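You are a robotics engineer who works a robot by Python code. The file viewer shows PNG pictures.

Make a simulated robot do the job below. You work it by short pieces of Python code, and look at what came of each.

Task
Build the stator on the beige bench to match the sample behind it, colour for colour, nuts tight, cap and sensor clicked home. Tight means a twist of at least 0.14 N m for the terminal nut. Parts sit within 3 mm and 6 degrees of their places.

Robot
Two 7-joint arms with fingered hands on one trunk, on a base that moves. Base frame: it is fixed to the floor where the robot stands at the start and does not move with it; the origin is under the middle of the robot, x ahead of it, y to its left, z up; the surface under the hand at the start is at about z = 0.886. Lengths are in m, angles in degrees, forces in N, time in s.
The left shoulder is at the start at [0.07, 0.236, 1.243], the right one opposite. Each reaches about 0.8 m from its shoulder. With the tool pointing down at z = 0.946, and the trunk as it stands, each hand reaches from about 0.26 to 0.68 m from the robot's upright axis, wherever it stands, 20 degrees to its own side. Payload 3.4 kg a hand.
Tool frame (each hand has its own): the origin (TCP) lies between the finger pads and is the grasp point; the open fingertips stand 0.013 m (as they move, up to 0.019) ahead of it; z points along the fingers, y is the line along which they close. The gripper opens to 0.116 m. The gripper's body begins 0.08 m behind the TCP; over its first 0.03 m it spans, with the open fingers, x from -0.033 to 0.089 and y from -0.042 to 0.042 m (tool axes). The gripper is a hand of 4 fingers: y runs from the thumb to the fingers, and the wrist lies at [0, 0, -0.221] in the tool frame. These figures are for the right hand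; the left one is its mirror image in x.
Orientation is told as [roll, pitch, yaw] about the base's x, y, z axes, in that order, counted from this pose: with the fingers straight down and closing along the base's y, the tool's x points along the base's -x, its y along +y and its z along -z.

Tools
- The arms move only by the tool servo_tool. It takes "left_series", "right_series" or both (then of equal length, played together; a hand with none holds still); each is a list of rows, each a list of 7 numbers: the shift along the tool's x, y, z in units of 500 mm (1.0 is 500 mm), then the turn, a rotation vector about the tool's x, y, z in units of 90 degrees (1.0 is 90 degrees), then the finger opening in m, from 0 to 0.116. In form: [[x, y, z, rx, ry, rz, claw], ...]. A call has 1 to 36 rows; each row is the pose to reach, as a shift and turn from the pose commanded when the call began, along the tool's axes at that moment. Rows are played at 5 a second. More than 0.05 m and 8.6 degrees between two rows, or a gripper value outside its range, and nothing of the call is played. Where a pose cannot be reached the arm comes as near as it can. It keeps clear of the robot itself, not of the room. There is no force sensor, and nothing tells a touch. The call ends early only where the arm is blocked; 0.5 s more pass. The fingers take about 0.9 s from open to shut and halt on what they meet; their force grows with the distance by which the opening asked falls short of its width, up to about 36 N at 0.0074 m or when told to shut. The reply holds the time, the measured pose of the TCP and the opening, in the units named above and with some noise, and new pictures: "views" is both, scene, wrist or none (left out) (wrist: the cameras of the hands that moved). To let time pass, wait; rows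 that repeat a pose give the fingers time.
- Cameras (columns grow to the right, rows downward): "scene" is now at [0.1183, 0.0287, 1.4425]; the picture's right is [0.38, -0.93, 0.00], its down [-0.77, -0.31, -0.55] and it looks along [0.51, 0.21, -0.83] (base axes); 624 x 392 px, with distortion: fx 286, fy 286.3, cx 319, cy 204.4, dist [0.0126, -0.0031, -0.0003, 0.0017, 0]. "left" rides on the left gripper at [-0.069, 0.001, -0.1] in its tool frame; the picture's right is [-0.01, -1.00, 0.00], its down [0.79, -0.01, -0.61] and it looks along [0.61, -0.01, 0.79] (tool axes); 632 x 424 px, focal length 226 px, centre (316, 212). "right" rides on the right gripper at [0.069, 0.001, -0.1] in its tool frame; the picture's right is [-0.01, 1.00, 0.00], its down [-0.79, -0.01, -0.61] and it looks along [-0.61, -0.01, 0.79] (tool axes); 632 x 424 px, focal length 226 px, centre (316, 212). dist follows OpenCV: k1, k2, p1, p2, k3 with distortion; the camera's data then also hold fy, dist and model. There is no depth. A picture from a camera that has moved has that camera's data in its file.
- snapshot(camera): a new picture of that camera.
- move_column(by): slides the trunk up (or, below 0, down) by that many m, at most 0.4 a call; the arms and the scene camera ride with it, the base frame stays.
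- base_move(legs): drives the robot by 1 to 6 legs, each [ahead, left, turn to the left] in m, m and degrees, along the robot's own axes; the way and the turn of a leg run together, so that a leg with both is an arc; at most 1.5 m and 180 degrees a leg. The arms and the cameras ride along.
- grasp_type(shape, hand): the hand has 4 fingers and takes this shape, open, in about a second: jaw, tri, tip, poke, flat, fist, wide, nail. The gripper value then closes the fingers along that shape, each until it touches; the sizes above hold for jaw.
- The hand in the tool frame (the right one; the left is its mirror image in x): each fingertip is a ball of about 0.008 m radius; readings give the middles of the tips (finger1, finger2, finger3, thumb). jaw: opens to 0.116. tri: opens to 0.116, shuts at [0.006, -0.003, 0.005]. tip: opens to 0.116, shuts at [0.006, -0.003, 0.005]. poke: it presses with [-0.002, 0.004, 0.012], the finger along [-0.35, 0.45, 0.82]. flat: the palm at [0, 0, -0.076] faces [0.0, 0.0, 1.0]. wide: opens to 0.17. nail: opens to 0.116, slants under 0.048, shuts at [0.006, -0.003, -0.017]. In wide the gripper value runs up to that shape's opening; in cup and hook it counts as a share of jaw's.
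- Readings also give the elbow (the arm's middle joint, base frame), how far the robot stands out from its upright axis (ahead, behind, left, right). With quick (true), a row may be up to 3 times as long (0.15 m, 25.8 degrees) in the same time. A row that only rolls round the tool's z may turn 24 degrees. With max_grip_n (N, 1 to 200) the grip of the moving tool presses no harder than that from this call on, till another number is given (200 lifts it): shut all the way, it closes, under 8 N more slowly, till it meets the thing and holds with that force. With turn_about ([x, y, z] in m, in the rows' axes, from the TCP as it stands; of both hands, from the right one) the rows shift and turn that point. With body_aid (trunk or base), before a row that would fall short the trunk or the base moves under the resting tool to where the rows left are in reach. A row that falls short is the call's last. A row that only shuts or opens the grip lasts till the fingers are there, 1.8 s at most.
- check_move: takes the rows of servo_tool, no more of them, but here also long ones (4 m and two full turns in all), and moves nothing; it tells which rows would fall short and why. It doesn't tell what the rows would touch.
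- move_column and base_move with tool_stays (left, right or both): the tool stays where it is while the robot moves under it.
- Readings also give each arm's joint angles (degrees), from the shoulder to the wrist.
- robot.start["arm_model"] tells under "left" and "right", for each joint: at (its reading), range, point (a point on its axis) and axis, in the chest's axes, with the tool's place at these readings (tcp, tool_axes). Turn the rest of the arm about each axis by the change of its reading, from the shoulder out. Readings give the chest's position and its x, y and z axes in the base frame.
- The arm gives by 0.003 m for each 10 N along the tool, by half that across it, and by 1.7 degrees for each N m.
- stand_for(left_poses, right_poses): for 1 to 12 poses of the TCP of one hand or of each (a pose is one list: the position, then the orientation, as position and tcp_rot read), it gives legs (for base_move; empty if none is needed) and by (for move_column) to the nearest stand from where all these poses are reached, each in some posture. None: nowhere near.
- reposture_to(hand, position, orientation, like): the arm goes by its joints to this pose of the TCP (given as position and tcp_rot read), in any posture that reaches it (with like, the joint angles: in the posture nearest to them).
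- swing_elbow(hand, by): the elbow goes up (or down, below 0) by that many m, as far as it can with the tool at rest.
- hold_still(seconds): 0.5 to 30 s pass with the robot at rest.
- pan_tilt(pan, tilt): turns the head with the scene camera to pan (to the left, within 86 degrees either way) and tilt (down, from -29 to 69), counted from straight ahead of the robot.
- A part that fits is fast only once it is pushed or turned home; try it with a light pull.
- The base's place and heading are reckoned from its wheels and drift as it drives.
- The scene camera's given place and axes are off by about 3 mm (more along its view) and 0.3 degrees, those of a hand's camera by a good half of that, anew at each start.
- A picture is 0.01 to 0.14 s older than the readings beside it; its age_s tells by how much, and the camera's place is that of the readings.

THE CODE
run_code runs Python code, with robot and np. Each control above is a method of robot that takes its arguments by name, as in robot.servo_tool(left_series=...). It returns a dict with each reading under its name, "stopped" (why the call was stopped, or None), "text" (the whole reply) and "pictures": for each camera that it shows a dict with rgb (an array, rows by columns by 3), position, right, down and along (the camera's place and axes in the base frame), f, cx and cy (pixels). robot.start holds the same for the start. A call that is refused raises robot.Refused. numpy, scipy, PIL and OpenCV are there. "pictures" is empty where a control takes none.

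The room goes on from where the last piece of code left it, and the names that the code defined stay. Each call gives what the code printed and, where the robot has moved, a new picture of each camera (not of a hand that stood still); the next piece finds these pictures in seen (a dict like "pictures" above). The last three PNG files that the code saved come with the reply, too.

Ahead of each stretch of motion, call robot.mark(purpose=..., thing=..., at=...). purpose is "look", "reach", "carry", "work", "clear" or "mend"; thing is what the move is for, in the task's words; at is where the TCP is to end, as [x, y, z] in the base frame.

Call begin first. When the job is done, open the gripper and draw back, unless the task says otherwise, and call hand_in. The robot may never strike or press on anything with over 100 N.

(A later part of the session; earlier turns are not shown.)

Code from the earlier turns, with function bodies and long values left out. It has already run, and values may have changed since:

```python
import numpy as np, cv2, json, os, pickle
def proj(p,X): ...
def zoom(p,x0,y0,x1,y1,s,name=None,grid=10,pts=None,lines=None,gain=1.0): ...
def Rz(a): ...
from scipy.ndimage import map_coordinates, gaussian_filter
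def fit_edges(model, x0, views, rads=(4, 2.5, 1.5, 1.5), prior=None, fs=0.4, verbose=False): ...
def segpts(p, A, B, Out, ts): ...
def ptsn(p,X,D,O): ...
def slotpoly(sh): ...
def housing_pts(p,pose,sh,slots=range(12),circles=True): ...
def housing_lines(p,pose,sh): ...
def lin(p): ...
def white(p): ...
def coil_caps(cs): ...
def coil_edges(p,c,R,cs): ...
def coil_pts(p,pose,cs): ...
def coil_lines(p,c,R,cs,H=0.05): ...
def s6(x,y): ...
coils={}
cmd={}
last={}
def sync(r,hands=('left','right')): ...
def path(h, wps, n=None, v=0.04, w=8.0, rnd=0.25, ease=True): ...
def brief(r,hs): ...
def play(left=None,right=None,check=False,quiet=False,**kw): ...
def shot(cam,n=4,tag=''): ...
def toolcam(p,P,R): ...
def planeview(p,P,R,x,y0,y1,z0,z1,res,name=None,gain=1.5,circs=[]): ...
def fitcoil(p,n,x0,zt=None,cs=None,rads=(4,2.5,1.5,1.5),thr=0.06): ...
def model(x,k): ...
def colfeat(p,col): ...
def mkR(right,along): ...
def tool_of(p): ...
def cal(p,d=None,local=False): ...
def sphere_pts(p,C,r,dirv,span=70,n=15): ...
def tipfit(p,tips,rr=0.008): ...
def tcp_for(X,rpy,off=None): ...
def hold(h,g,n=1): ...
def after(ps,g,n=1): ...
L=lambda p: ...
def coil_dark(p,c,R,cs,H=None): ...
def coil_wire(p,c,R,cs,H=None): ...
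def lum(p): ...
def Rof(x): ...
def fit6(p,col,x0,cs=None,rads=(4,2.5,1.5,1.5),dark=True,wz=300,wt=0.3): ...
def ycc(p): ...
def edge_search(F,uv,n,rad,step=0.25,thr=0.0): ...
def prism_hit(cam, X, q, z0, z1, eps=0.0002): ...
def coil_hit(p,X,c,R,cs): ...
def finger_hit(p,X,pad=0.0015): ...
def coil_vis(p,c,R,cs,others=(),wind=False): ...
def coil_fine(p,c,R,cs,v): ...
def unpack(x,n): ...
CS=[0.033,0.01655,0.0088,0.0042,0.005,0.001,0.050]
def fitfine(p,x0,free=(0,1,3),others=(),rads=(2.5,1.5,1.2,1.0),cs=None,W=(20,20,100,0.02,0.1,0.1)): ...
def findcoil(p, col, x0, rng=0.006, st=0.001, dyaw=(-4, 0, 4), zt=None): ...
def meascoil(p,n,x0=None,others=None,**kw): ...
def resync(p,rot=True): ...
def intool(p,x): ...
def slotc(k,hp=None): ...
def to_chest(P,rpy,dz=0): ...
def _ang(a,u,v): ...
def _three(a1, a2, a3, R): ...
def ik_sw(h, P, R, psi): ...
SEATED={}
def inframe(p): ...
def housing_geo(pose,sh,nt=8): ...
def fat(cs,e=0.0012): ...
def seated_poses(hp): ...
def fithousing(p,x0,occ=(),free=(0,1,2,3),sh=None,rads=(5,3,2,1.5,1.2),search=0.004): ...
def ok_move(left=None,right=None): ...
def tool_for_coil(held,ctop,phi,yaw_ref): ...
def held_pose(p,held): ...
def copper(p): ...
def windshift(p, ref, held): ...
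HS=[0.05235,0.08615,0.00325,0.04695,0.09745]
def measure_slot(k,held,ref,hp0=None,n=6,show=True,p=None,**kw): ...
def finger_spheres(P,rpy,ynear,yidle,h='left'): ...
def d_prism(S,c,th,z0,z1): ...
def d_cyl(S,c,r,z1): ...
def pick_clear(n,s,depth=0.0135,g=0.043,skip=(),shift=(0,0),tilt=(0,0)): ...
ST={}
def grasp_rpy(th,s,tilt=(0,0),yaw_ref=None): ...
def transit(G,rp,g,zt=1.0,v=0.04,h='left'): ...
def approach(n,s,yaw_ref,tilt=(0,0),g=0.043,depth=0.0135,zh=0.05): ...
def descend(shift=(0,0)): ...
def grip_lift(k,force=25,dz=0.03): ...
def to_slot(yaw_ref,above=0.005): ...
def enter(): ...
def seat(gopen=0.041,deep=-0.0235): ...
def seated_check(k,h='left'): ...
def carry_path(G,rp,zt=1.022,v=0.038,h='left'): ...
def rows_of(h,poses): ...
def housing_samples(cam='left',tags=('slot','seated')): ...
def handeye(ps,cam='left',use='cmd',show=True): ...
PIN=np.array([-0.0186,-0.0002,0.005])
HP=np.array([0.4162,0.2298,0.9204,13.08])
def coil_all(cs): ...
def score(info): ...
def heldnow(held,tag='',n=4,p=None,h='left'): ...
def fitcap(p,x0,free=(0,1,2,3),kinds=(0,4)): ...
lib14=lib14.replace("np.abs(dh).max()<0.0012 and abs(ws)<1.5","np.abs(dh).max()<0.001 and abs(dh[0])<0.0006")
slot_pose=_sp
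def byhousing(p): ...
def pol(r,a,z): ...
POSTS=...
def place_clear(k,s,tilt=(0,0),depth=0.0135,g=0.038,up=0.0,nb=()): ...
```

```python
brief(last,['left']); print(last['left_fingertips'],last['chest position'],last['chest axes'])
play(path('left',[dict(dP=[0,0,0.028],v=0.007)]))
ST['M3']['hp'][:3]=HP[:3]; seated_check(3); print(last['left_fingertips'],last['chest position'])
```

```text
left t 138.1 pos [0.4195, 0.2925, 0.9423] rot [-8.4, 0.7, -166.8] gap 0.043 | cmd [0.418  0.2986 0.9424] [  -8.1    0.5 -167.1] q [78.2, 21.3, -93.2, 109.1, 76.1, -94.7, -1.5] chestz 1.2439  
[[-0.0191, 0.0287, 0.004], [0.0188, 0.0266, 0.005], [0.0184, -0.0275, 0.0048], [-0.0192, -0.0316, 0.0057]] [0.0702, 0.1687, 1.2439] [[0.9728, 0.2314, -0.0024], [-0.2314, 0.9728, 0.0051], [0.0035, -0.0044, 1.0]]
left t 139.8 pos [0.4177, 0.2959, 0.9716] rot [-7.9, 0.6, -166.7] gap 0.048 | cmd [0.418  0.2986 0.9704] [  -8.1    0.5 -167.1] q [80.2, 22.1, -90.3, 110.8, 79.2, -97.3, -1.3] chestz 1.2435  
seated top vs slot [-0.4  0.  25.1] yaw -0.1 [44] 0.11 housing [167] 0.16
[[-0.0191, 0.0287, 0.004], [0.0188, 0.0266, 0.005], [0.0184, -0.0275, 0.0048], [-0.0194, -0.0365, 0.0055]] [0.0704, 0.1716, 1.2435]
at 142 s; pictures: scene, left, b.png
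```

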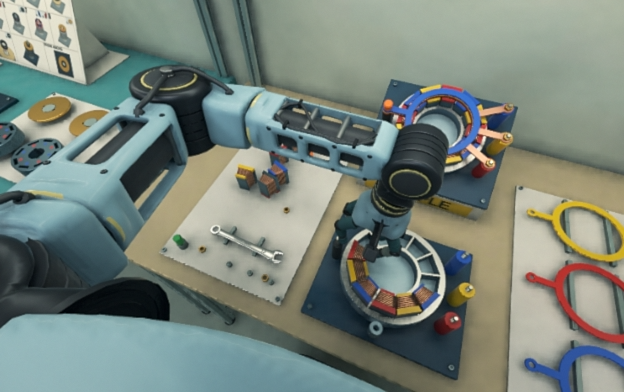

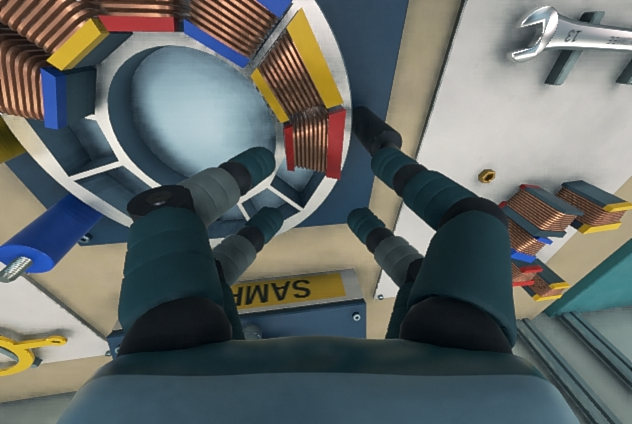

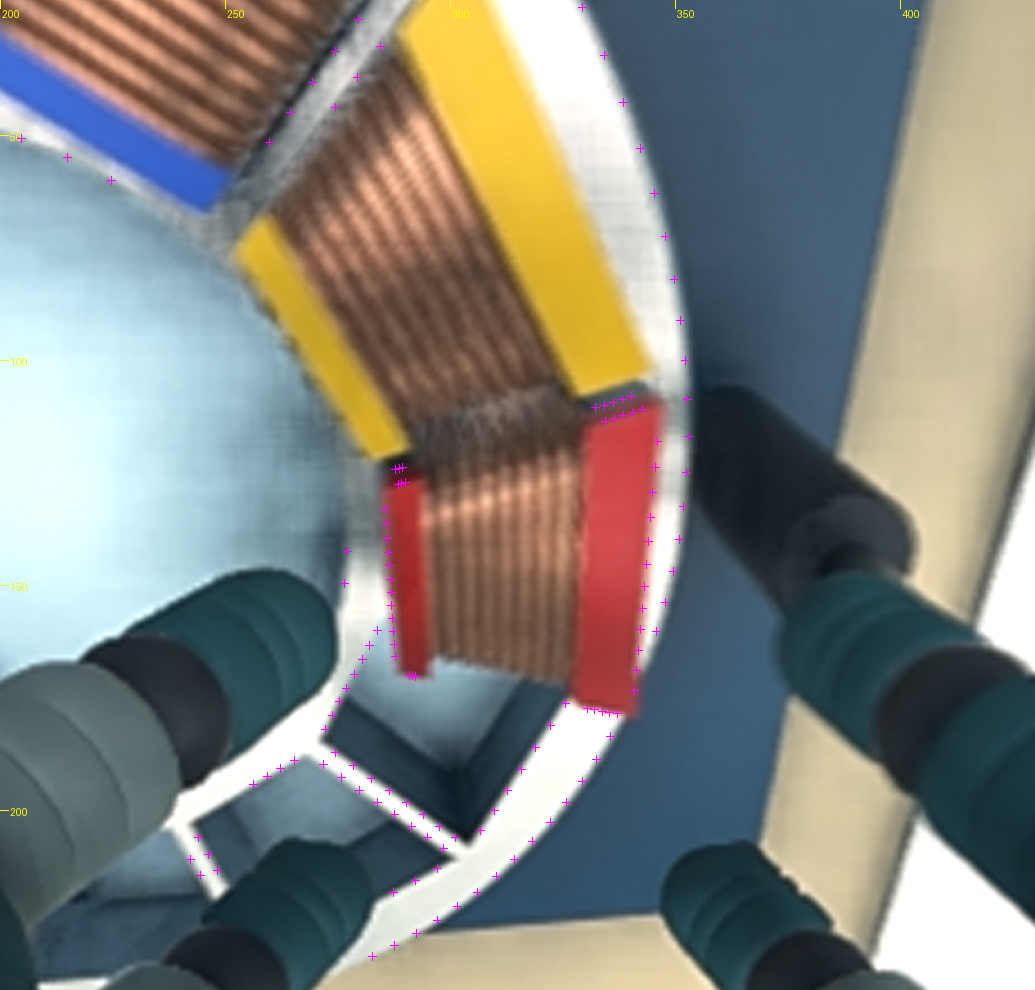

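```python
def rel_clear(k,deep,g,nb=()):
    M=dict(Rh=Rz(slotc(k)[1]),sc=slotc(k)[0]); G,rp=slot_pose(M,ST['held'],deep); out=[]
    for S in (finger_spheres(G,rp,0.023,0.006),finger_spheres(G,rp,g/2+0.008,g/2+0.008)):
        d=[min(d_cyl(S,q,0.0125 if n!='k' else 0.009,q[2]),d_cyl(S,q,0.004,q[2]+(0.0155 if n!='k' else 0.022))) for n,q in POSTS.items()]
        d2=min([d_prism(S,*slotc(j),0.89,0.9465) for j in nb]+[9]); rr=np.linalg.norm(S[:,:2]-HP[:2],axis=1); d3=(np.hypot(np.maximum(0,np.maximum(0.047-rr,rr-0.0975)),S[:,2]-0.9204)-S[:,3]).min()
        out.append(np.round(np.array([min(d),d2,d3])*1000,1).tolist())
    return out
print('k3 as it was',rel_clear(3,-0.02,0.0385))
_tr=transit
def transit(G,rp,g,zt=1.008,v=0.04,h='left'): return _tr(G,rp,g,zt,v,h)
approach('r4',1,-79,tilt=(-11,0),depth=0.0115,g=0.0385,zh=0.045)
A=ST['A']; xb,ib=meascoil(A,'b3'); xb,ib=fitfine(A,xb,free=range(4),others=[(ST['x'][:3],Rz(ST['x'][3]))]); print('b3',xb,ib['n'],ib['med'],last['left_fingertips'])
coils['b3']=xb[[0,1,3]]; coils['r4']=ST['x'][[0,1,3]]
for sh in (0,-0.001,-0.002): print(sh,pick_clear('r4',1,0.0115,g=0.0385,tilt=(-11,0),shift=(sh,0)))
zoom(A,150,40,450,240,4,'a.png',lines=L(A))
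```

```text
k3 as it was [[-0.2, 9000.0, 6.1], [-2.9, 9000.0, 5.7]]
left t 146.8 pos [0.5146, 0.6215, 0.9754] rot [10.8, 0.0, -79.4] gap 0.0374 | cmd [0.5155 0.6209 0.9752] [ 11.    0.  -79.2] q [74.2, 61.7, -78.4, 93.1, 77.2, -78.3, 28.6] chestz 1.244  
r4 seen [ 0.5197  0.6021  0.9357 10.9258] map [ 0.5197  0.6028 10.8029] [93] 0.12
b3 [ 0.5743  0.6057  0.936  15.7726  0.      0.    ] [93] 0.08441672382572721 [[-0.0191, 0.0287, 0.004], [0.0188, 0.0266, 0.005], [0.0184, -0.0275, 0.0048], [-0.0176, -0.0267, 0.0049]]
0 [('b3', np.float64(-0.2)), ('b2', np.float64(6.5))]
-0.001 [('b3', np.float64(0.8)), ('b2', np.float64(6.4))]
-0.002 [('b3', np.float64(1.8)), ('b2', np.float64(6.4))]
at 147 s; pictures: scene, left, a.png
```

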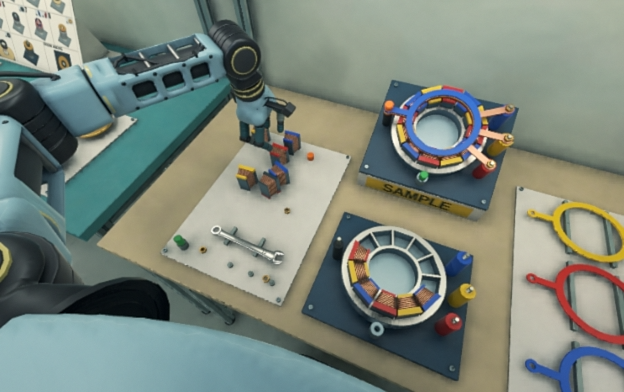

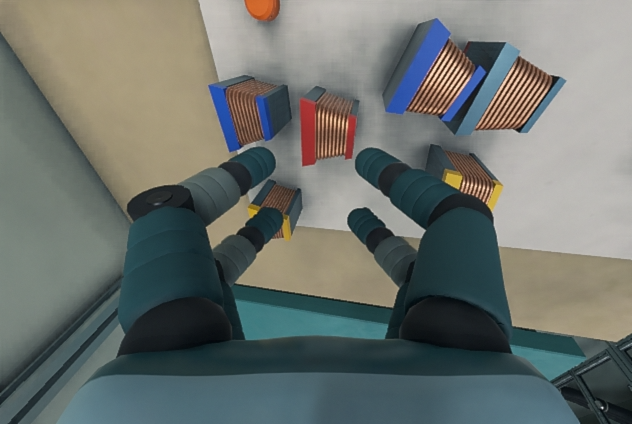

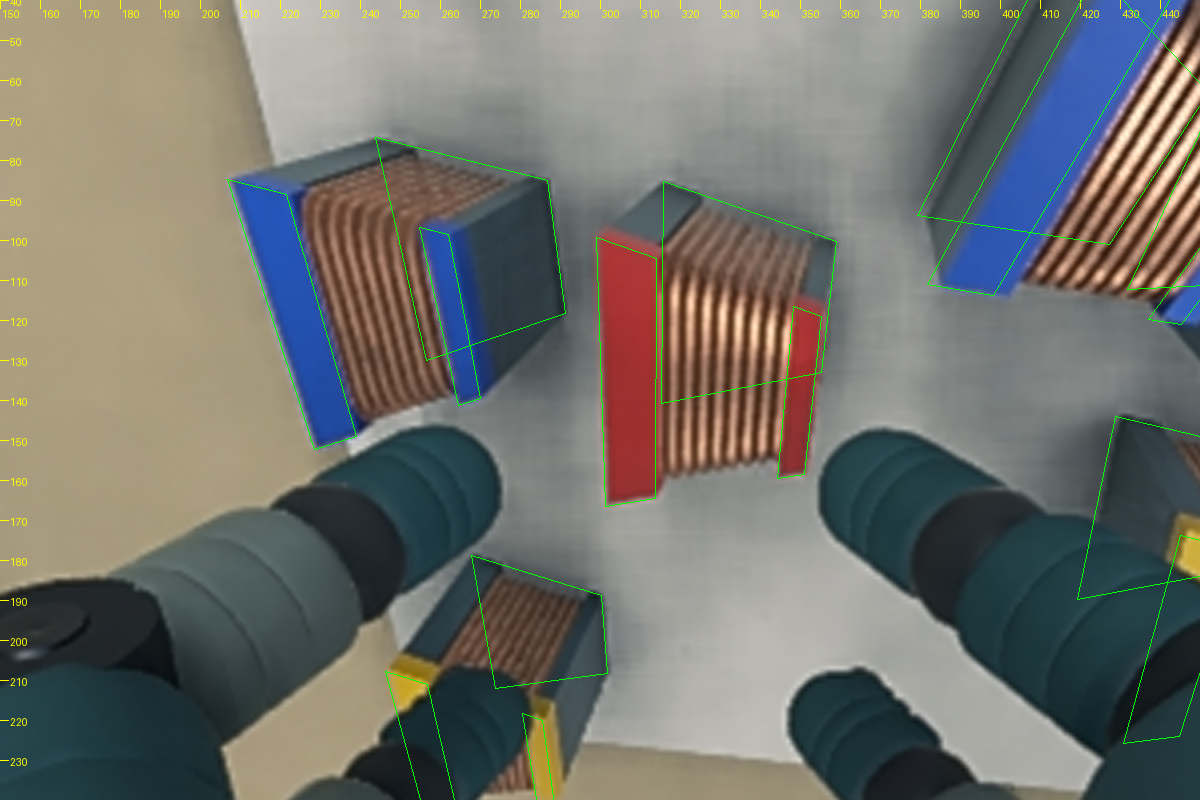

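```python
descend(shift=(-0.0015,0))
xb,ib=meascoil(ST['B0'],'b3'); print('b3',xb[[0,1,3]],coils['b3'],ib['n'],ib['med'])
grip_lift(9)
for d in (-0.0235,-0.02,-0.017,-0.014): print(d,rel_clear(9,d,0.037,nb=[8]))
to_slot(-167)
```

```text
pinch vs coil top (radial, tang, z) [ -1.    0.1 -11.5] [86] 0.19
b3 [ 0.5741  0.6011 15.0344] [ 0.5743  0.6057 15.7726] [42] 0.22015148549485683
left t 151.9 pos [0.5138, 0.6198, 0.9603] rot [11.0, 0.0, -79.0] gap 0.0181 | cmd [0.5139 0.62   0.9592] [ 11.    0.  -79.1] q [74.3, 61.6, -81.0, 93.2, 76.7, -76.0, 29.8] chestz 1.2443  
lifted r4 in tool [-18.5   3.9  -7.6] yaw/tilts [10.19  0.09 -1.1 ] [82] 0.13 tips [[23.8, 5.7], [5.3, 4.5], [-4.5, 3.4], [-19.1, 2.8]]
-0.0235 [[7.4, 8.5, 1.7], [1.5, 10.1, 0.8]]
-0.02 [[8.5, 8.5, 5.2], [2.3, 10.1, 4.3]]
-0.017 [[9.4, 8.5, 8.1], [2.8, 10.1, 7.3]]
-0.014 [[10.3, 8.5, 11.1], [3.3, 10.1, 10.3]]
left t 157.0 pos [0.4483, 0.1691, 0.9664] rot [9.9, 0.1, -166.1] gap 0.018 | cmd [0.4492 0.1692 0.9672] [   9.9   -0.1 -166.2] q [77.7, 9.0, -89.2, 99.2, 77.5, -80.7, 0.5] chestz 1.2454  
housing [ 0.4163  0.2294  0.922  13.0363  0.1384  0.3031] [103] 0.12 | coil moved in hand [-0.1  0.  -0.2] yaw 0.4 wind -2.3 px [46] 0.14
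coil bottom vs slot: radial -0.46 tang 0.08 above rim 3.6 mm, tilt 0.26 -0.20 yaw 0.04
at 157 s; pictures: scene, left, a.png
```

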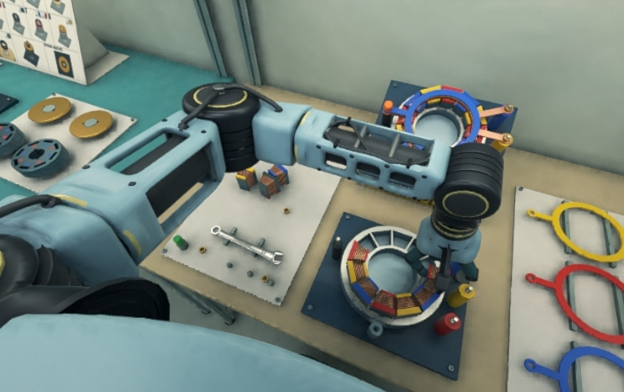

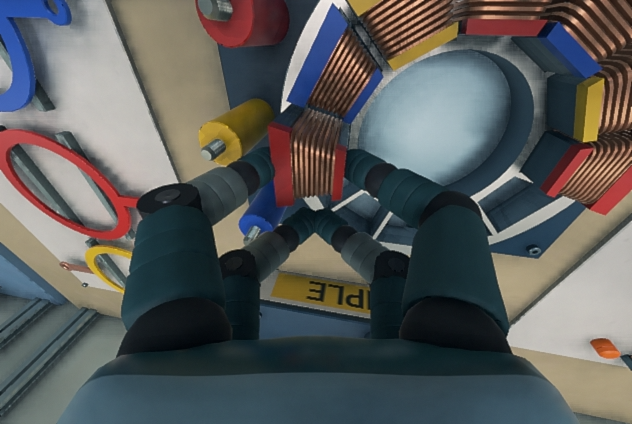

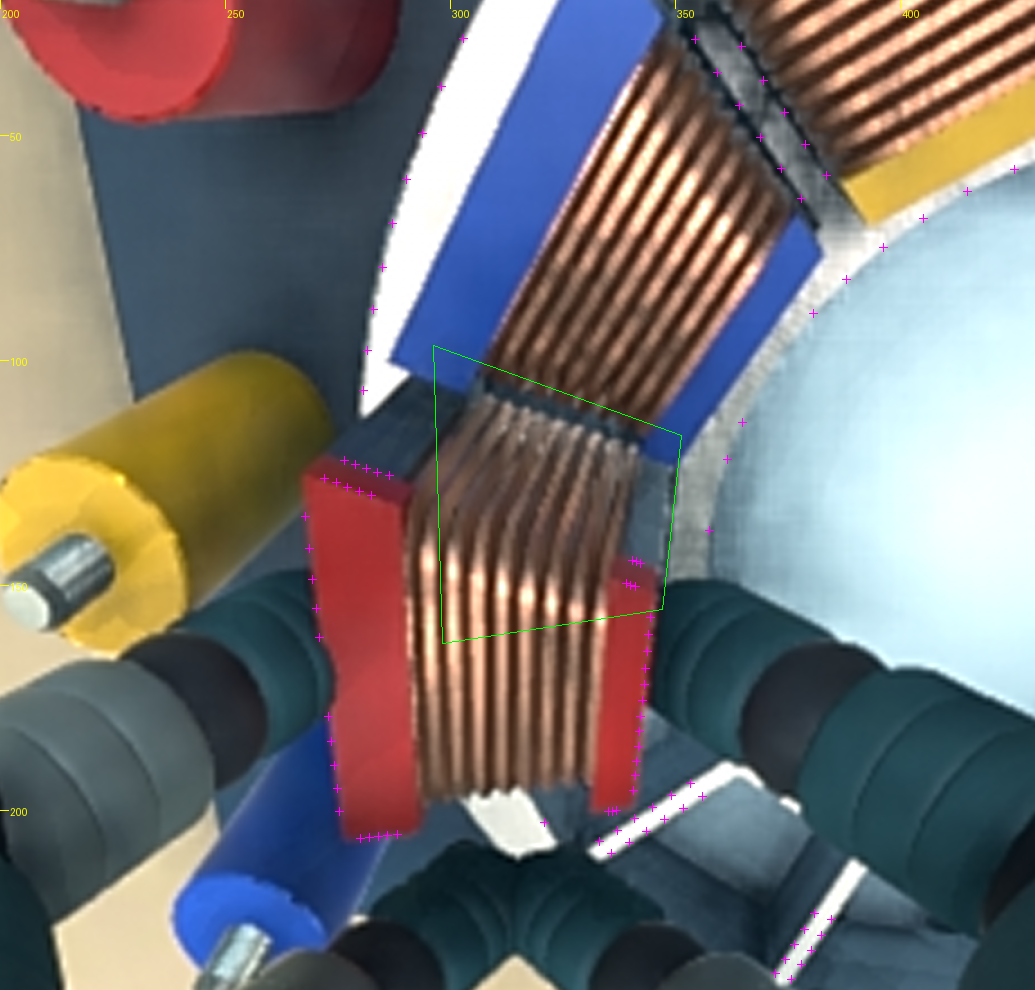

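```python
print(rel_clear(9,-0.018,0.0385,nb=[8]))
enter(); seat(gopen=0.0385,deep=-0.018); brief(last,['left']); print(last['left_fingertips'])
```

```text
[[9.1, 8.5, 7.1], [2.2, 10.6, 6.2]]
housing [ 0.4166  0.2295  0.9209 13.0271  0.0258 -0.1869] [83] 0.1 | coil moved in hand [-0.2 -0.5 -0.7] yaw 0.2 wind 0.2 px [46] 0.26
coil bottom vs slot: radial -0.15 tang -0.55 above rim -3.6 mm, tilt -0.45 0.22 yaw 0.01
housing [ 0.4163  0.2294  0.9192 13.1999 -0.1955 -0.1226] [93] 0.08 | coil moved in hand [-0.1 -0.5 -0.8] yaw 0.1 wind -6.3 px [42] 0.2
coil bottom vs slot: radial -0.05 tang -0.02 above rim -16.6 mm, tilt 0.11 0.20 yaw -0.17
seated top vs slot [ 0.6 -0.3 25.9] yaw -0.2 [45] 0.15 housing [109] 0.11
left t 160.3 pos [0.4475, 0.1682, 0.9441] rot [9.9, 0.2, -166.4] gap 0.0383 | cmd [0.4494 0.1688 0.9448] [   9.9    0.1 -166.2] q [75.8, 8.4, -91.0, 97.6, 75.4, -78.9, -0.2] chestz 1.2454  
[[-0.0187, 0.0278, 0.0053], [0.019, 0.0269, 0.0045], [0.0188, -0.0264, 0.0054], [-0.0172, -0.0278, 0.0051]]
at 160 s; pictures: scene, left, a.png, b.png
```

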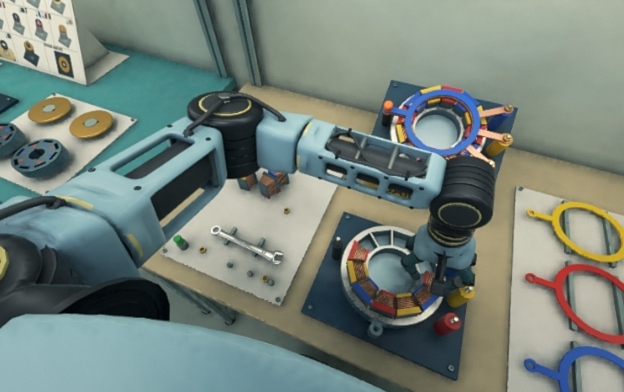

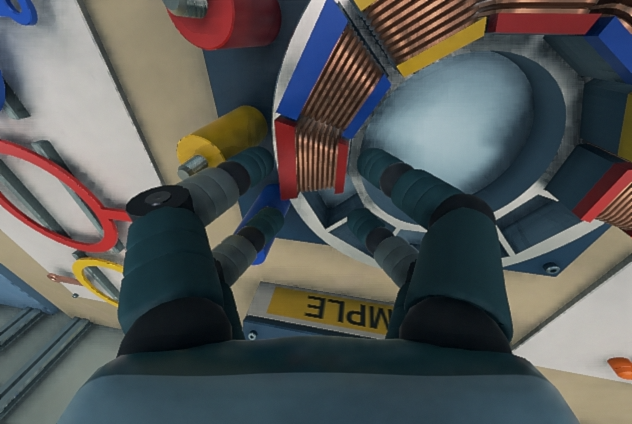

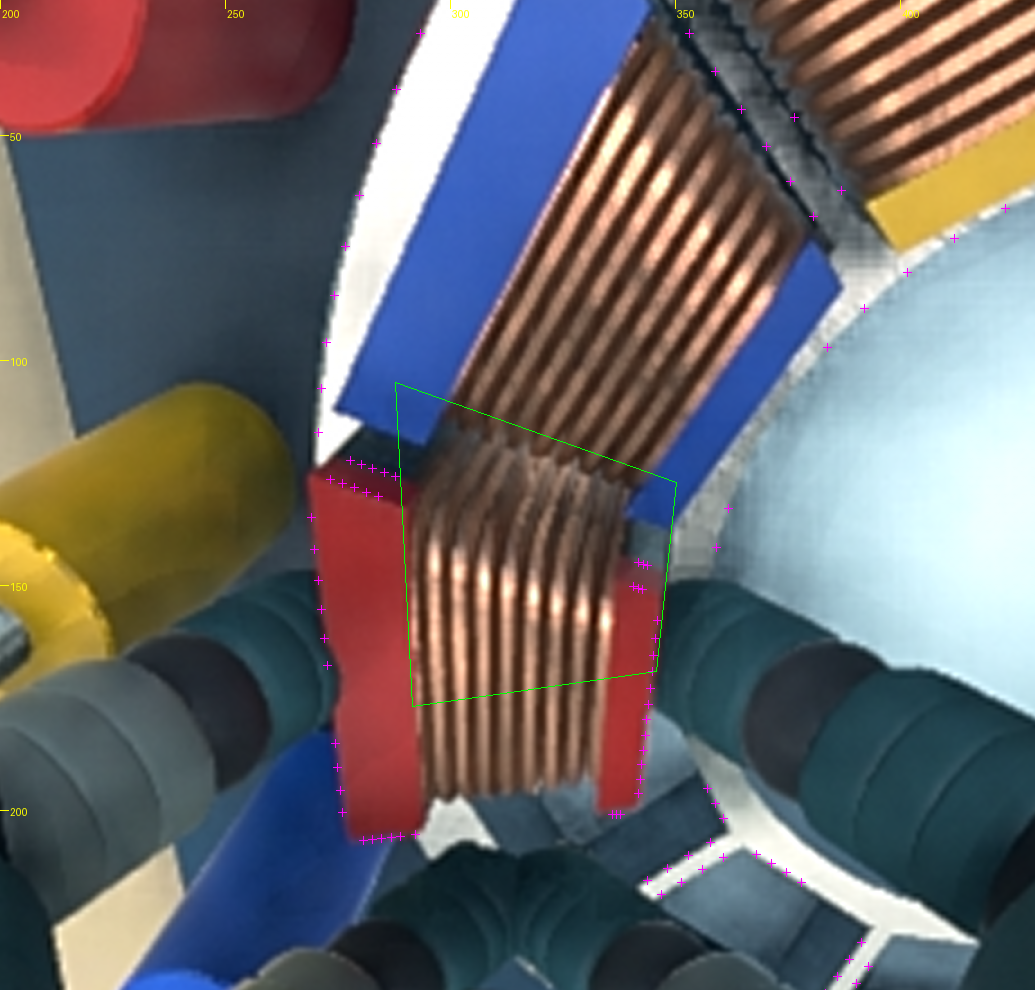

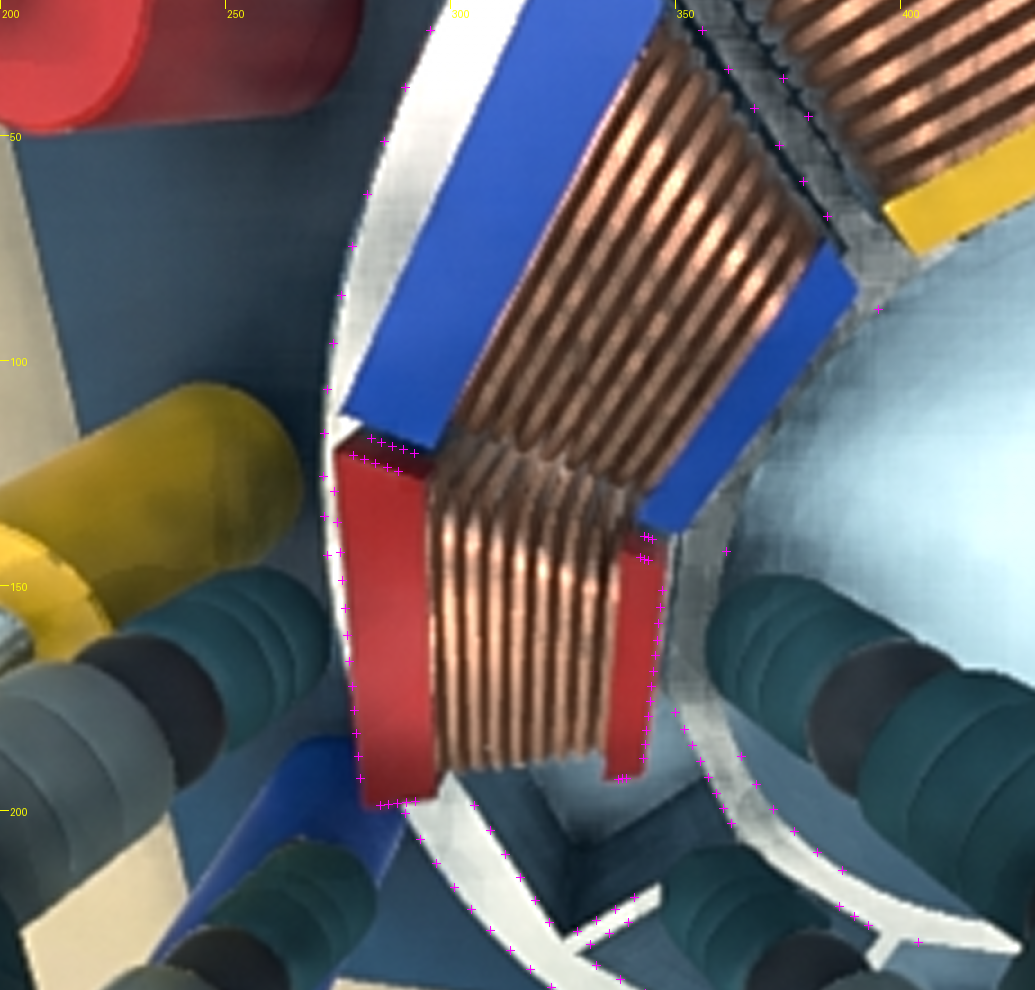

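```python
print(pick_clear('y1',1,0.013,tilt=(-8,0)))
approach('y1',1,-73,tilt=(-8,0),depth=0.013); descend(); grip_lift(10)
opts=[(d,rel_clear(10,d,0.039,nb=[9])) for d in (-0.0235,-0.021,-0.019,-0.017,-0.015,-0.013)]; print(opts)
deep=[d for d,c in opts if min(c[1])>=2.0][0]
to_slot(-137); enter(); seat(gopen=0.039,deep=deep); brief(last,['left']); print(last['left_fingertips'])
```

```text
[('f2', np.float64(36.2)), ('b2', np.float64(43.4))]
left t 164.9 pos [0.4165, 0.6386, 0.9793] rot [8.2, 0.0, -73.5] gap 0.042 | cmd [0.4157 0.6374 0.9788] [  8.    0.  -73.2] q [69.5, 80.3, -76.1, 111.7, 79.7, -78.6, 35.0] chestz 1.2458  
y1 seen [ 0.42    0.6176  0.9357 16.9673] map [ 0.4216  0.6197 16.8   ] [80] 0.1
pinch vs coil top (radial, tang, z) [ -1.1  -1.4 -14.3] [82] 0.11
left t 169.9 pos [0.4139, 0.6358, 0.9581] rot [8.0, 0.2, -73.0] gap 0.0183 | cmd [0.4141 0.6352 0.9577] [  8.   0. -73.] q [66.3, 79.8, -76.4, 111.9, 77.5, -75.9, 36.7] chestz 1.2457  
lifted y1 in tool [-16.8   3.8  -9.9] yaw/tilts [16.55 -0.31  0.02] [91] 0.1 tips [[24.0, 5.5], [5.6, 3.9], [-4.8, 3.6], [-19.5, 3.9]]
[(-0.0235, [[4.4, 7.3, 0.3], [1.4, 9.8, -0.4]]), (-0.021, [[5.3, 7.3, 2.7], [2.2, 9.8, 2.1]]), (-0.019, [[6.0, 7.3, 4.7], [2.8, 9.8, 4.1]]), (-0.017, [[6.7, 7.3, 6.6], [3.4, 9.8, 6.1]]), (-0.015, [[7.4, 7.3, 8.6], [4.1, 9.8, 8.1]]), (-0.013, [[8.2, 7.3, 10.6], [4.6, 9.8, 10.1]])]
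left t 175.1 pos [0.4752, 0.1924, 0.9648] rot [8.1, 0.2, -136.5] gap 0.0184 | cmd [0.4741 0.1926 0.9651] [   8.     0.3 -136.5] q [74.3, 9.2, -85.4, 96.9, 70.8, -86.7, 26.6] chestz 1.2445  
housing [ 0.4155  0.2297  0.9222 13.0739  0.0737  0.2139] [59] 0.11 | coil moved in hand [-0.  -0.5 -0.7] yaw 0.3 wind -2.0 px [45] 0.19
coil bottom vs slot: radial 0.40 tang 0.56 above rim 3.4 mm, tilt 0.11 -0.20 yaw 0.01
Traceback (most recent call last):
  File "code63", line 6, in <module>
    to_slot(-137); enter(); seat(gopen=0.039,deep=deep); brief(last,['left']); print(last['left_fingertips'])
    ~~~~~~~^^^^^^
RuntimeError: check the picture
at 175 s; pictures: scene, left, a.png
```

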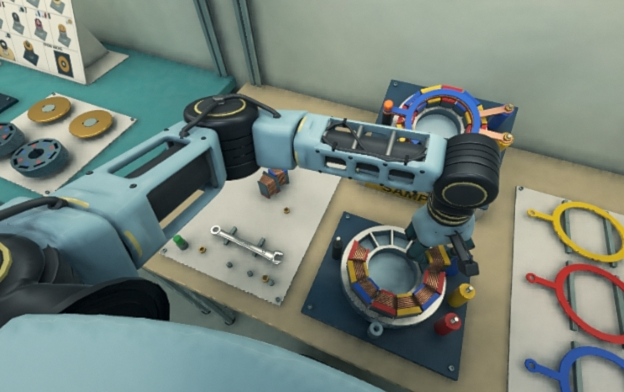

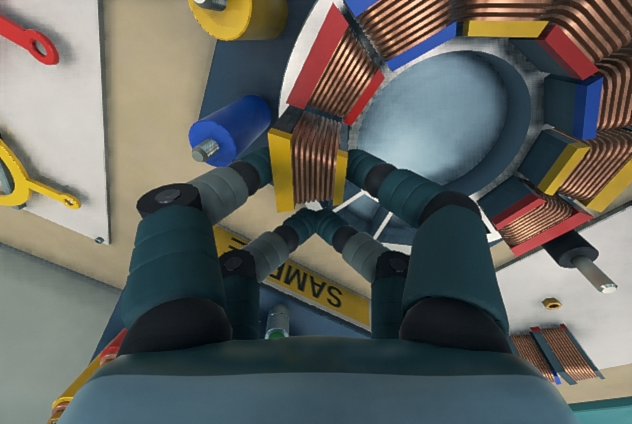

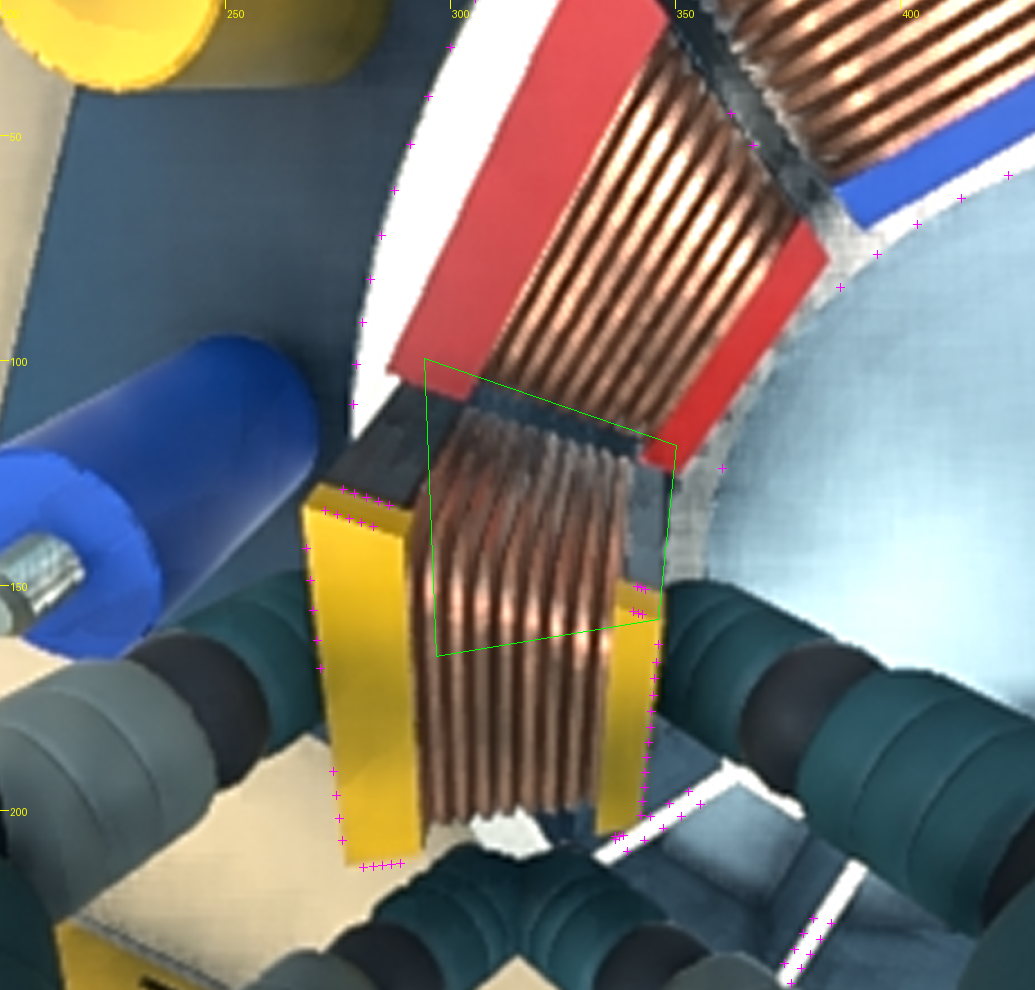

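```python
lib20 = r'''
def fithousing(p,x0,occ=(),free=(0,1,2,3),sh=None,rads=(5,3,2,1.5,1.2),search=0.004,wt=3.0):
    sh=np.array(HS if sh is None else sh); x0=np.r_[x0[:4],0,0,sh]; free=list(free); F=white(p); F2=ycc(p)
    X0,D0,K0=coil_all(CS); X0,D0=X0[K0==0][::2],D0[K0==0][::2]
    XC=np.vstack([(X0+[0.06925,0,0.0262])@Rz(30*k).T for k in SEATED]+[np.zeros((0,3))]); DC=np.vstack([D0@Rz(30*k).T for k in SEATED]+[np.zeros((0,3))])
    def full(y): x=x0.copy(); x[free]=y; return x
    def geo2(x): R=Rof(x)@Rz(x[3]); return XC@R.T+x[:3],DC@R.T,np.cross(DC,[0,0,1.])@R.T
    def vis(X,x,own=False):
        v=~finger_hit(p,X,0.002)
        for c,R in occ: v&=~coil_hit(p,X,c,R,fat(CS))
        if not own:
            for c,R in seated_poses(x): v&=~coil_hit(p,X,c,R,fat(CS,0.0008))
        uv=proj(p,X); return v&(uv[:,0]>3)&(uv[:,0]<628)&(uv[:,1]>3)&(uv[:,1]<420)
    v=vis(housing_geo(x0[:6],x0[6:],12)[0],x0); v2=vis(geo2(x0)[0],x0,True) if len(XC) else None
    if search:
        X,D,O=[a[v] for a in housing_geo(x0[:6],x0[6:],12)]; O=O/np.linalg.norm(O,axis=1)[:,None]; g=np.arange(-search,search+1e-9,0.001); best=(-9,None); Fs=gaussian_filter(F,0.7)
        G2=np.sqrt(sum(gaussian_filter(F2[...,c],1.0,order=o)**2 for c in range(3) for o in ((1,0),(0,1))))
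        for dx in g:
            for dy in g:
                a=proj(p,X+[dx,dy,0]-0.0011*O); b=proj(p,X+[dx,dy,0]+0.0011*O)
                s=(map_coordinates(Fs,[a[:,1],a[:,0]],order=1)-map_coordinates(Fs,[b[:,1],b[:,0]],order=1)).sum()
                if v2 is not None and v2.any(): a=proj(p,geo2(x0)[0][v2]+[dx,dy,0]); s+=2*map_coordinates(G2,[a[:,1],a[:,0]],order=1).sum()
                if s>best[0]: best=(s,(dx,dy))
        x0[:2]+=best[1]; rads=rads[1:]
    y=x0[free]; W=np.array([10,10,50,0.02,wt,wt,100,100,100,100,100])
    for rr in (rads[:-2],rads[-2:]):
        x=full(y); v=vis(housing_geo(x[:6],x[6:],12)[0],x); V=[(F,0.08)]
        if len(XC):
            v2=vis(geo2(x)[0],x,True)
            if v2.any(): V.append((F2,0.05))
        def model(y,k): x=full(y); return ptsn(p,*[a[v] for a in housing_geo(x[:6],x[6:],12)]) if k==0 else ptsn(p,*[a[v2] for a in geo2(x)])
        y,info=fit_edges(model,y,V,rads=rr,prior=lambda y:(y-x0[free])*W[free])
    info['pts']=np.vstack([model(y,k)[0][info['obs'][k][2]] for k in range(len(V))]); info['nn']=info['n']; info['n']=[sum(info['n'])]
    return full(y),info
'''
open('lib20.py','w').write(lib20); exec(lib20)
lib14=lib14.replace("ih['med']<0.25","ih['med']<0.4"); _sp=slot_pose; exec(lib14); slot_pose=_sp
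M=measure_slot(10,ST['held'],ST['ref'],p=ST['M']['p']); print(M['ih']['nn'],M['good'])
assert np.abs(M['e'][:2]-ST['M']['e'][:2]).max()<0.0007
ST['M']=M; enter(); seat(gopen=0.039,deep=deep); brief(last,['left']); print(last['left_fingertips'])
```

```text
housing [ 0.4155  0.2296  0.9218 13.0077  0.4312 -0.1525] [142] 0.22 | coil moved in hand [-0.  -0.5 -0.7] yaw 0.3 wind -2.0 px [45] 0.19
coil bottom vs slot: radial 0.33 tang 0.77 above rim 3.8 mm, tilt -0.41 -0.21 yaw 0.07
[73, 69] True
housing [ 0.4158  0.2284  0.9207 12.9602  0.5063 -0.0543] [135] 0.25 | coil moved in hand [-0.4 -1.1 -0.6] yaw 2.1 wind 2.7 px [45] 0.18
coil bottom vs slot: radial -1.24 tang 0.98 above rim -3.3 mm, tilt 0.02 -0.12 yaw 0.05
housing [ 0.4157  0.2285  0.9199 13.1518  0.5078 -0.5211] [123] 0.19 | coil moved in hand [-0.5 -1.1 -0.4] yaw 1.6 wind -6.4 px [45] 0.21
coil bottom vs slot: radial -0.66 tang 0.16 above rim -20.6 mm, tilt -0.34 0.32 yaw -0.20
seated top vs slot [ 0.1 -0.6 27.1] yaw 0.3 [48] 0.09 housing [171] 0.17
left t 179.0 pos [0.4732, 0.192, 0.9389] rot [7.8, 0.4, -136.6] gap 0.0403 | cmd [0.4735 0.1918 0.9392] [   7.7    0.7 -136.6] q [72.7, 8.9, -88.2, 95.4, 69.0, -83.8, 26.3] chestz 1.2445  
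[[-0.0192, 0.0293, 0.0038], [0.0191, 0.0273, 0.0042], [0.0187, -0.027, 0.0046], [-0.0187, -0.0274, 0.0042]]
at 179 s; pictures: scene, left, a.png, b.png
```

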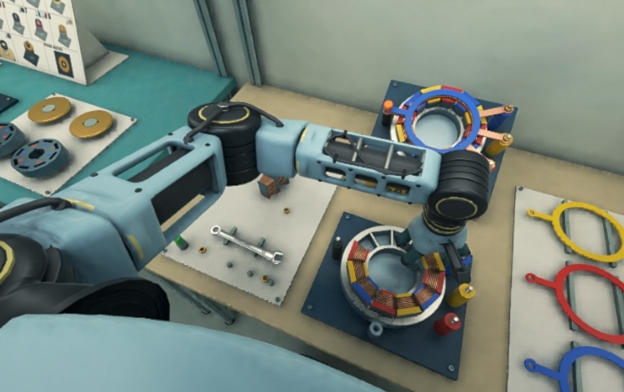

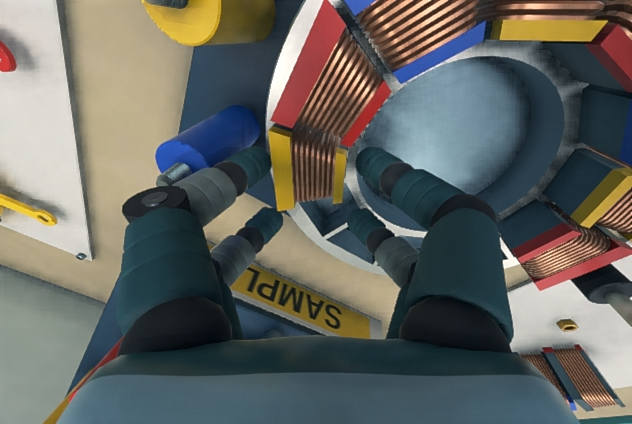

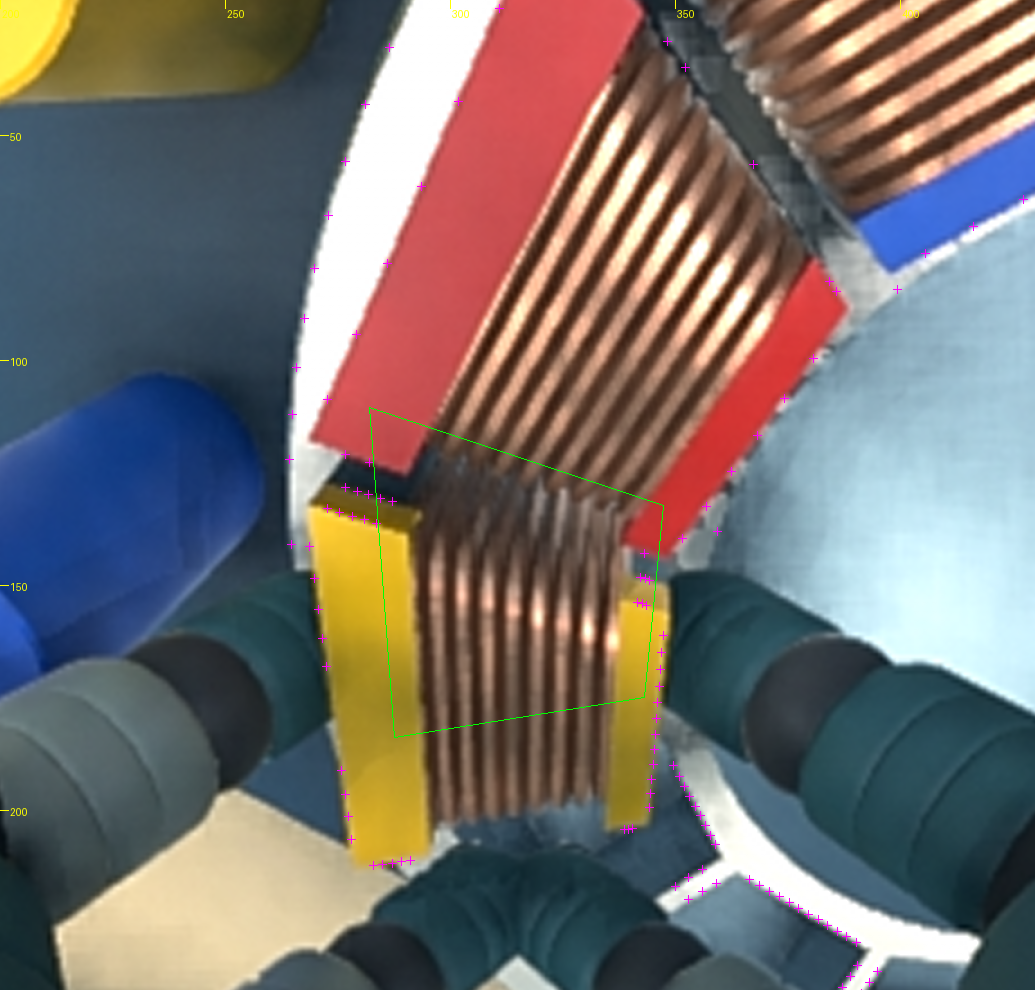

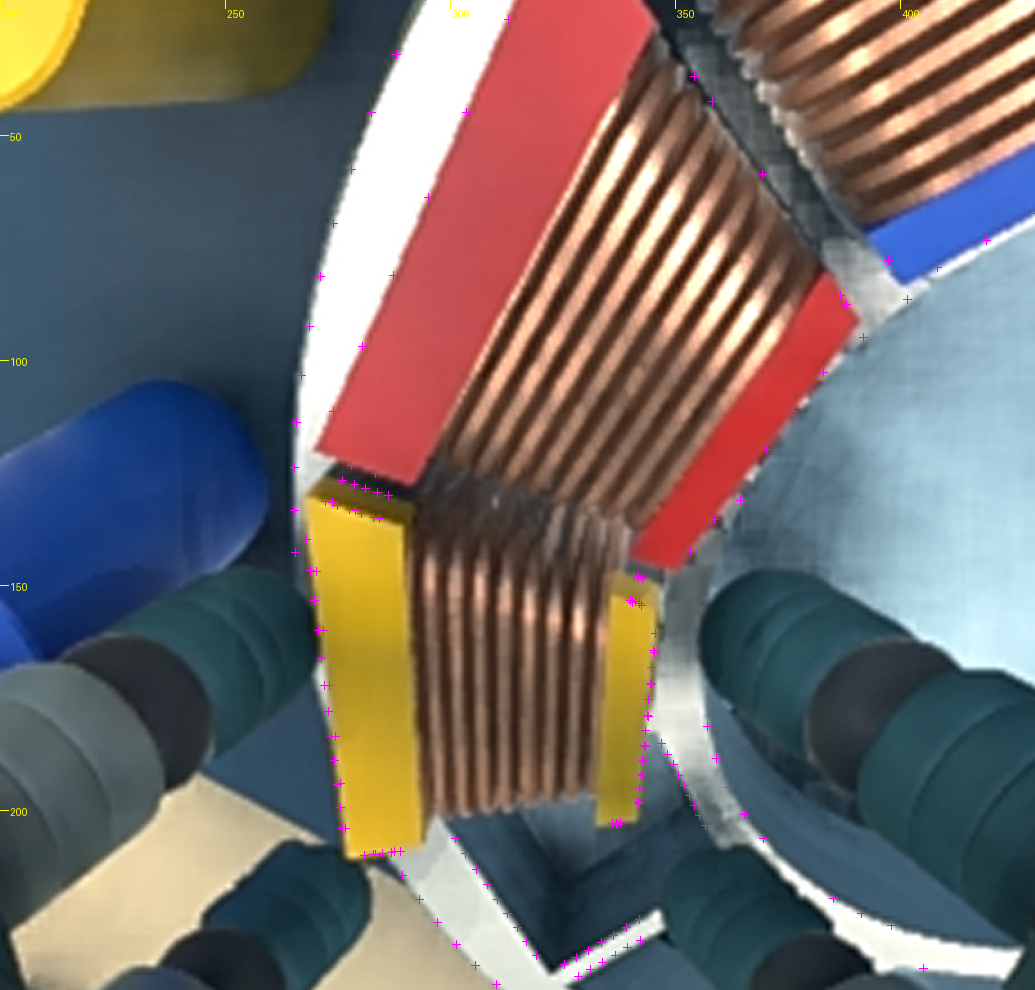

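```python
print(pick_clear('b3',1))
approach('b3',1,-74); descend(); grip_lift(11); to_slot(-107); enter(); seat(); brief(last,['left'])
```

```text
[('y4', np.float64(22.5)), ('b2', np.float64(36.8))]
left t 183.8 pos [0.5698, 0.6239, 0.978] rot [0.0, -0.1, -74.4] gap 0.0432 | cmd [0.5695 0.6237 0.9783] [  0.    0.  -74.2] q [77.2, 39.9, -75.5, 59.7, 78.4, -90.2, 20.6] chestz 1.2475  
b3 seen [ 0.5735  0.6051  0.9365 15.838 ] map [ 0.5743  0.6057 15.7726] [77] 0.06
pinch vs coil top (radial, tang, z) [  0.4  -0.5 -12.9] [64] 0.08
left t 188.7 pos [0.5682, 0.6226, 0.9582] rot [0.0, 0.0, -74.4] gap 0.0202 | cmd [0.5686 0.623  0.958 ] [  0.    0.  -74.2] q [74.6, 39.5, -74.6, 59.4, 76.9, -88.5, 20.6] chestz 1.2469  
lifted b3 in tool [-17.2  -0.5   1.9] yaw/tilts [15.45 -1.08  0.98] [63] 0.06 tips [[21.4, 4.3], [5.4, 4.4], [-4.5, 2.3], [-22.3, 3.2]]
Traceback (most recent call last):
  File "code65", line 3, in <module>
    approach('b3',1,-74); descend(); grip_lift(11); to_slot(-107); enter(); seat(); brief(last,['left'])
                                     ~~~~~~~~~^^^^
RuntimeError: hold doubtful
at 189 s; pictures: scene, left, a.png
```

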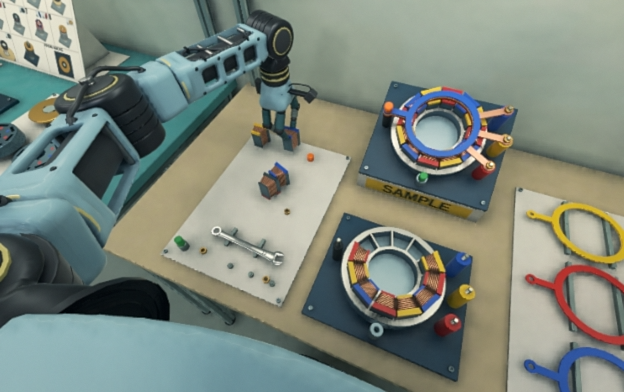

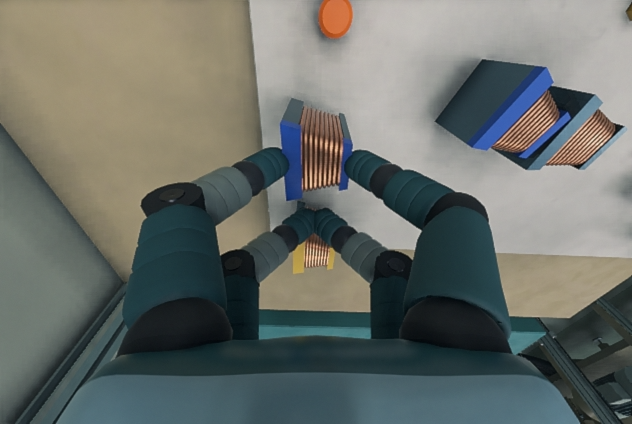

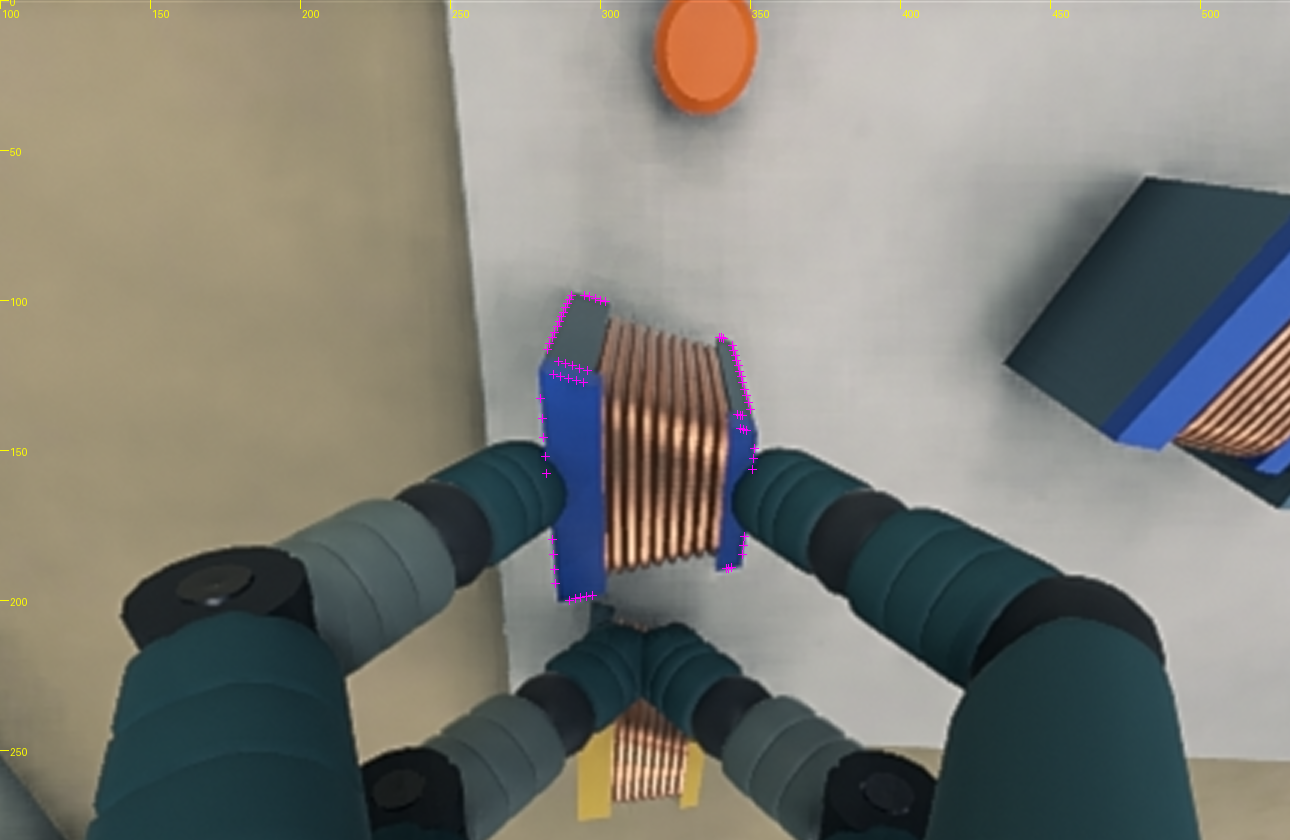

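```python
held=ST['held']; xw=held_pose(ST['ref'],held); dz=xw[2]-0.9365; print(dz)
G=cmd['left']['P']-[0,0,dz+0.0003]
robot.mark(purpose='mend',thing='blue coil',at=(G-[0,0,0.012]).tolist())
play(path('left',[dict(P=G,v=0.008)]))
pl=hold('left',0.043,1); cmd['left']['g']=0.043
rp=cmd['left']['rpy']; G2=tcp_for([xw[0],xw[1],0.9365-0.0145],rp); pl+=path('left',[dict(P=G2,v=0.007)],ease=False); play(pl)
p=inframe(shot('left',4,'down b3')); x,info=meascoil(p,'b3'); x,info=fitfine(p,x,free=range(4)); held=intool(p,x)
pin=Rz(x[3]).T@(p['tool'][0]+p['tool'][1]@PIN-x[:3]); print('pinch vs coil top',np.round(pin*1000,1),x,info['n'],round(info['med'],2))
ST.update(held=held,B0=p,x=x); assert abs(pin[1])<0.003 and abs(pin[0])<0.004 and info['med']<0.2
grip_lift(11)
```

```text
0.01964720370505091
left t 189.9 pos [0.569, 0.6226, 0.9381] rot [0.1, 0.0, -74.4] gap 0.0202 | cmd [0.5686 0.623  0.9381] [  0.    0.  -74.2] q [72.7, 38.8, -74.7, 57.9, 76.2, -86.3, 20.0] chestz 1.2472  
left t 191.7 pos [0.5681, 0.6236, 0.925] rot [0.0, -0.1, -74.5] gap 0.0436 | cmd [0.568  0.6243 0.927 ] [  0.    0.  -74.2] q [71.5, 38.5, -74.7, 57.2, 75.9, -85.0, 19.5] chestz 1.2471  
pinch vs coil top [ -0.6  -0.6 -15.6] [ 0.5732  0.6071  0.9376 15.5461  0.      0.    ] [64] 0.08
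left t 195.2 pos [0.5696, 0.6242, 0.9574] rot [0.0, 0.0, -74.4] gap 0.0184 | cmd [0.568  0.6243 0.957 ] [  0.    0.  -74.2] q [75.3, 39.8, -76.2, 59.4, 78.0, -87.7, 20.6] chestz 1.2481  
lifted b3 in tool [-18.2   1.6 -10.6] yaw/tilts [15.5  -0.45  1.9 ] [69] 0.07 tips [[22.9, 3.3], [3.8, 3.4], [-4.6, 4.3], [-20.3, 3.1]]
at 195 s; pictures: scene
```

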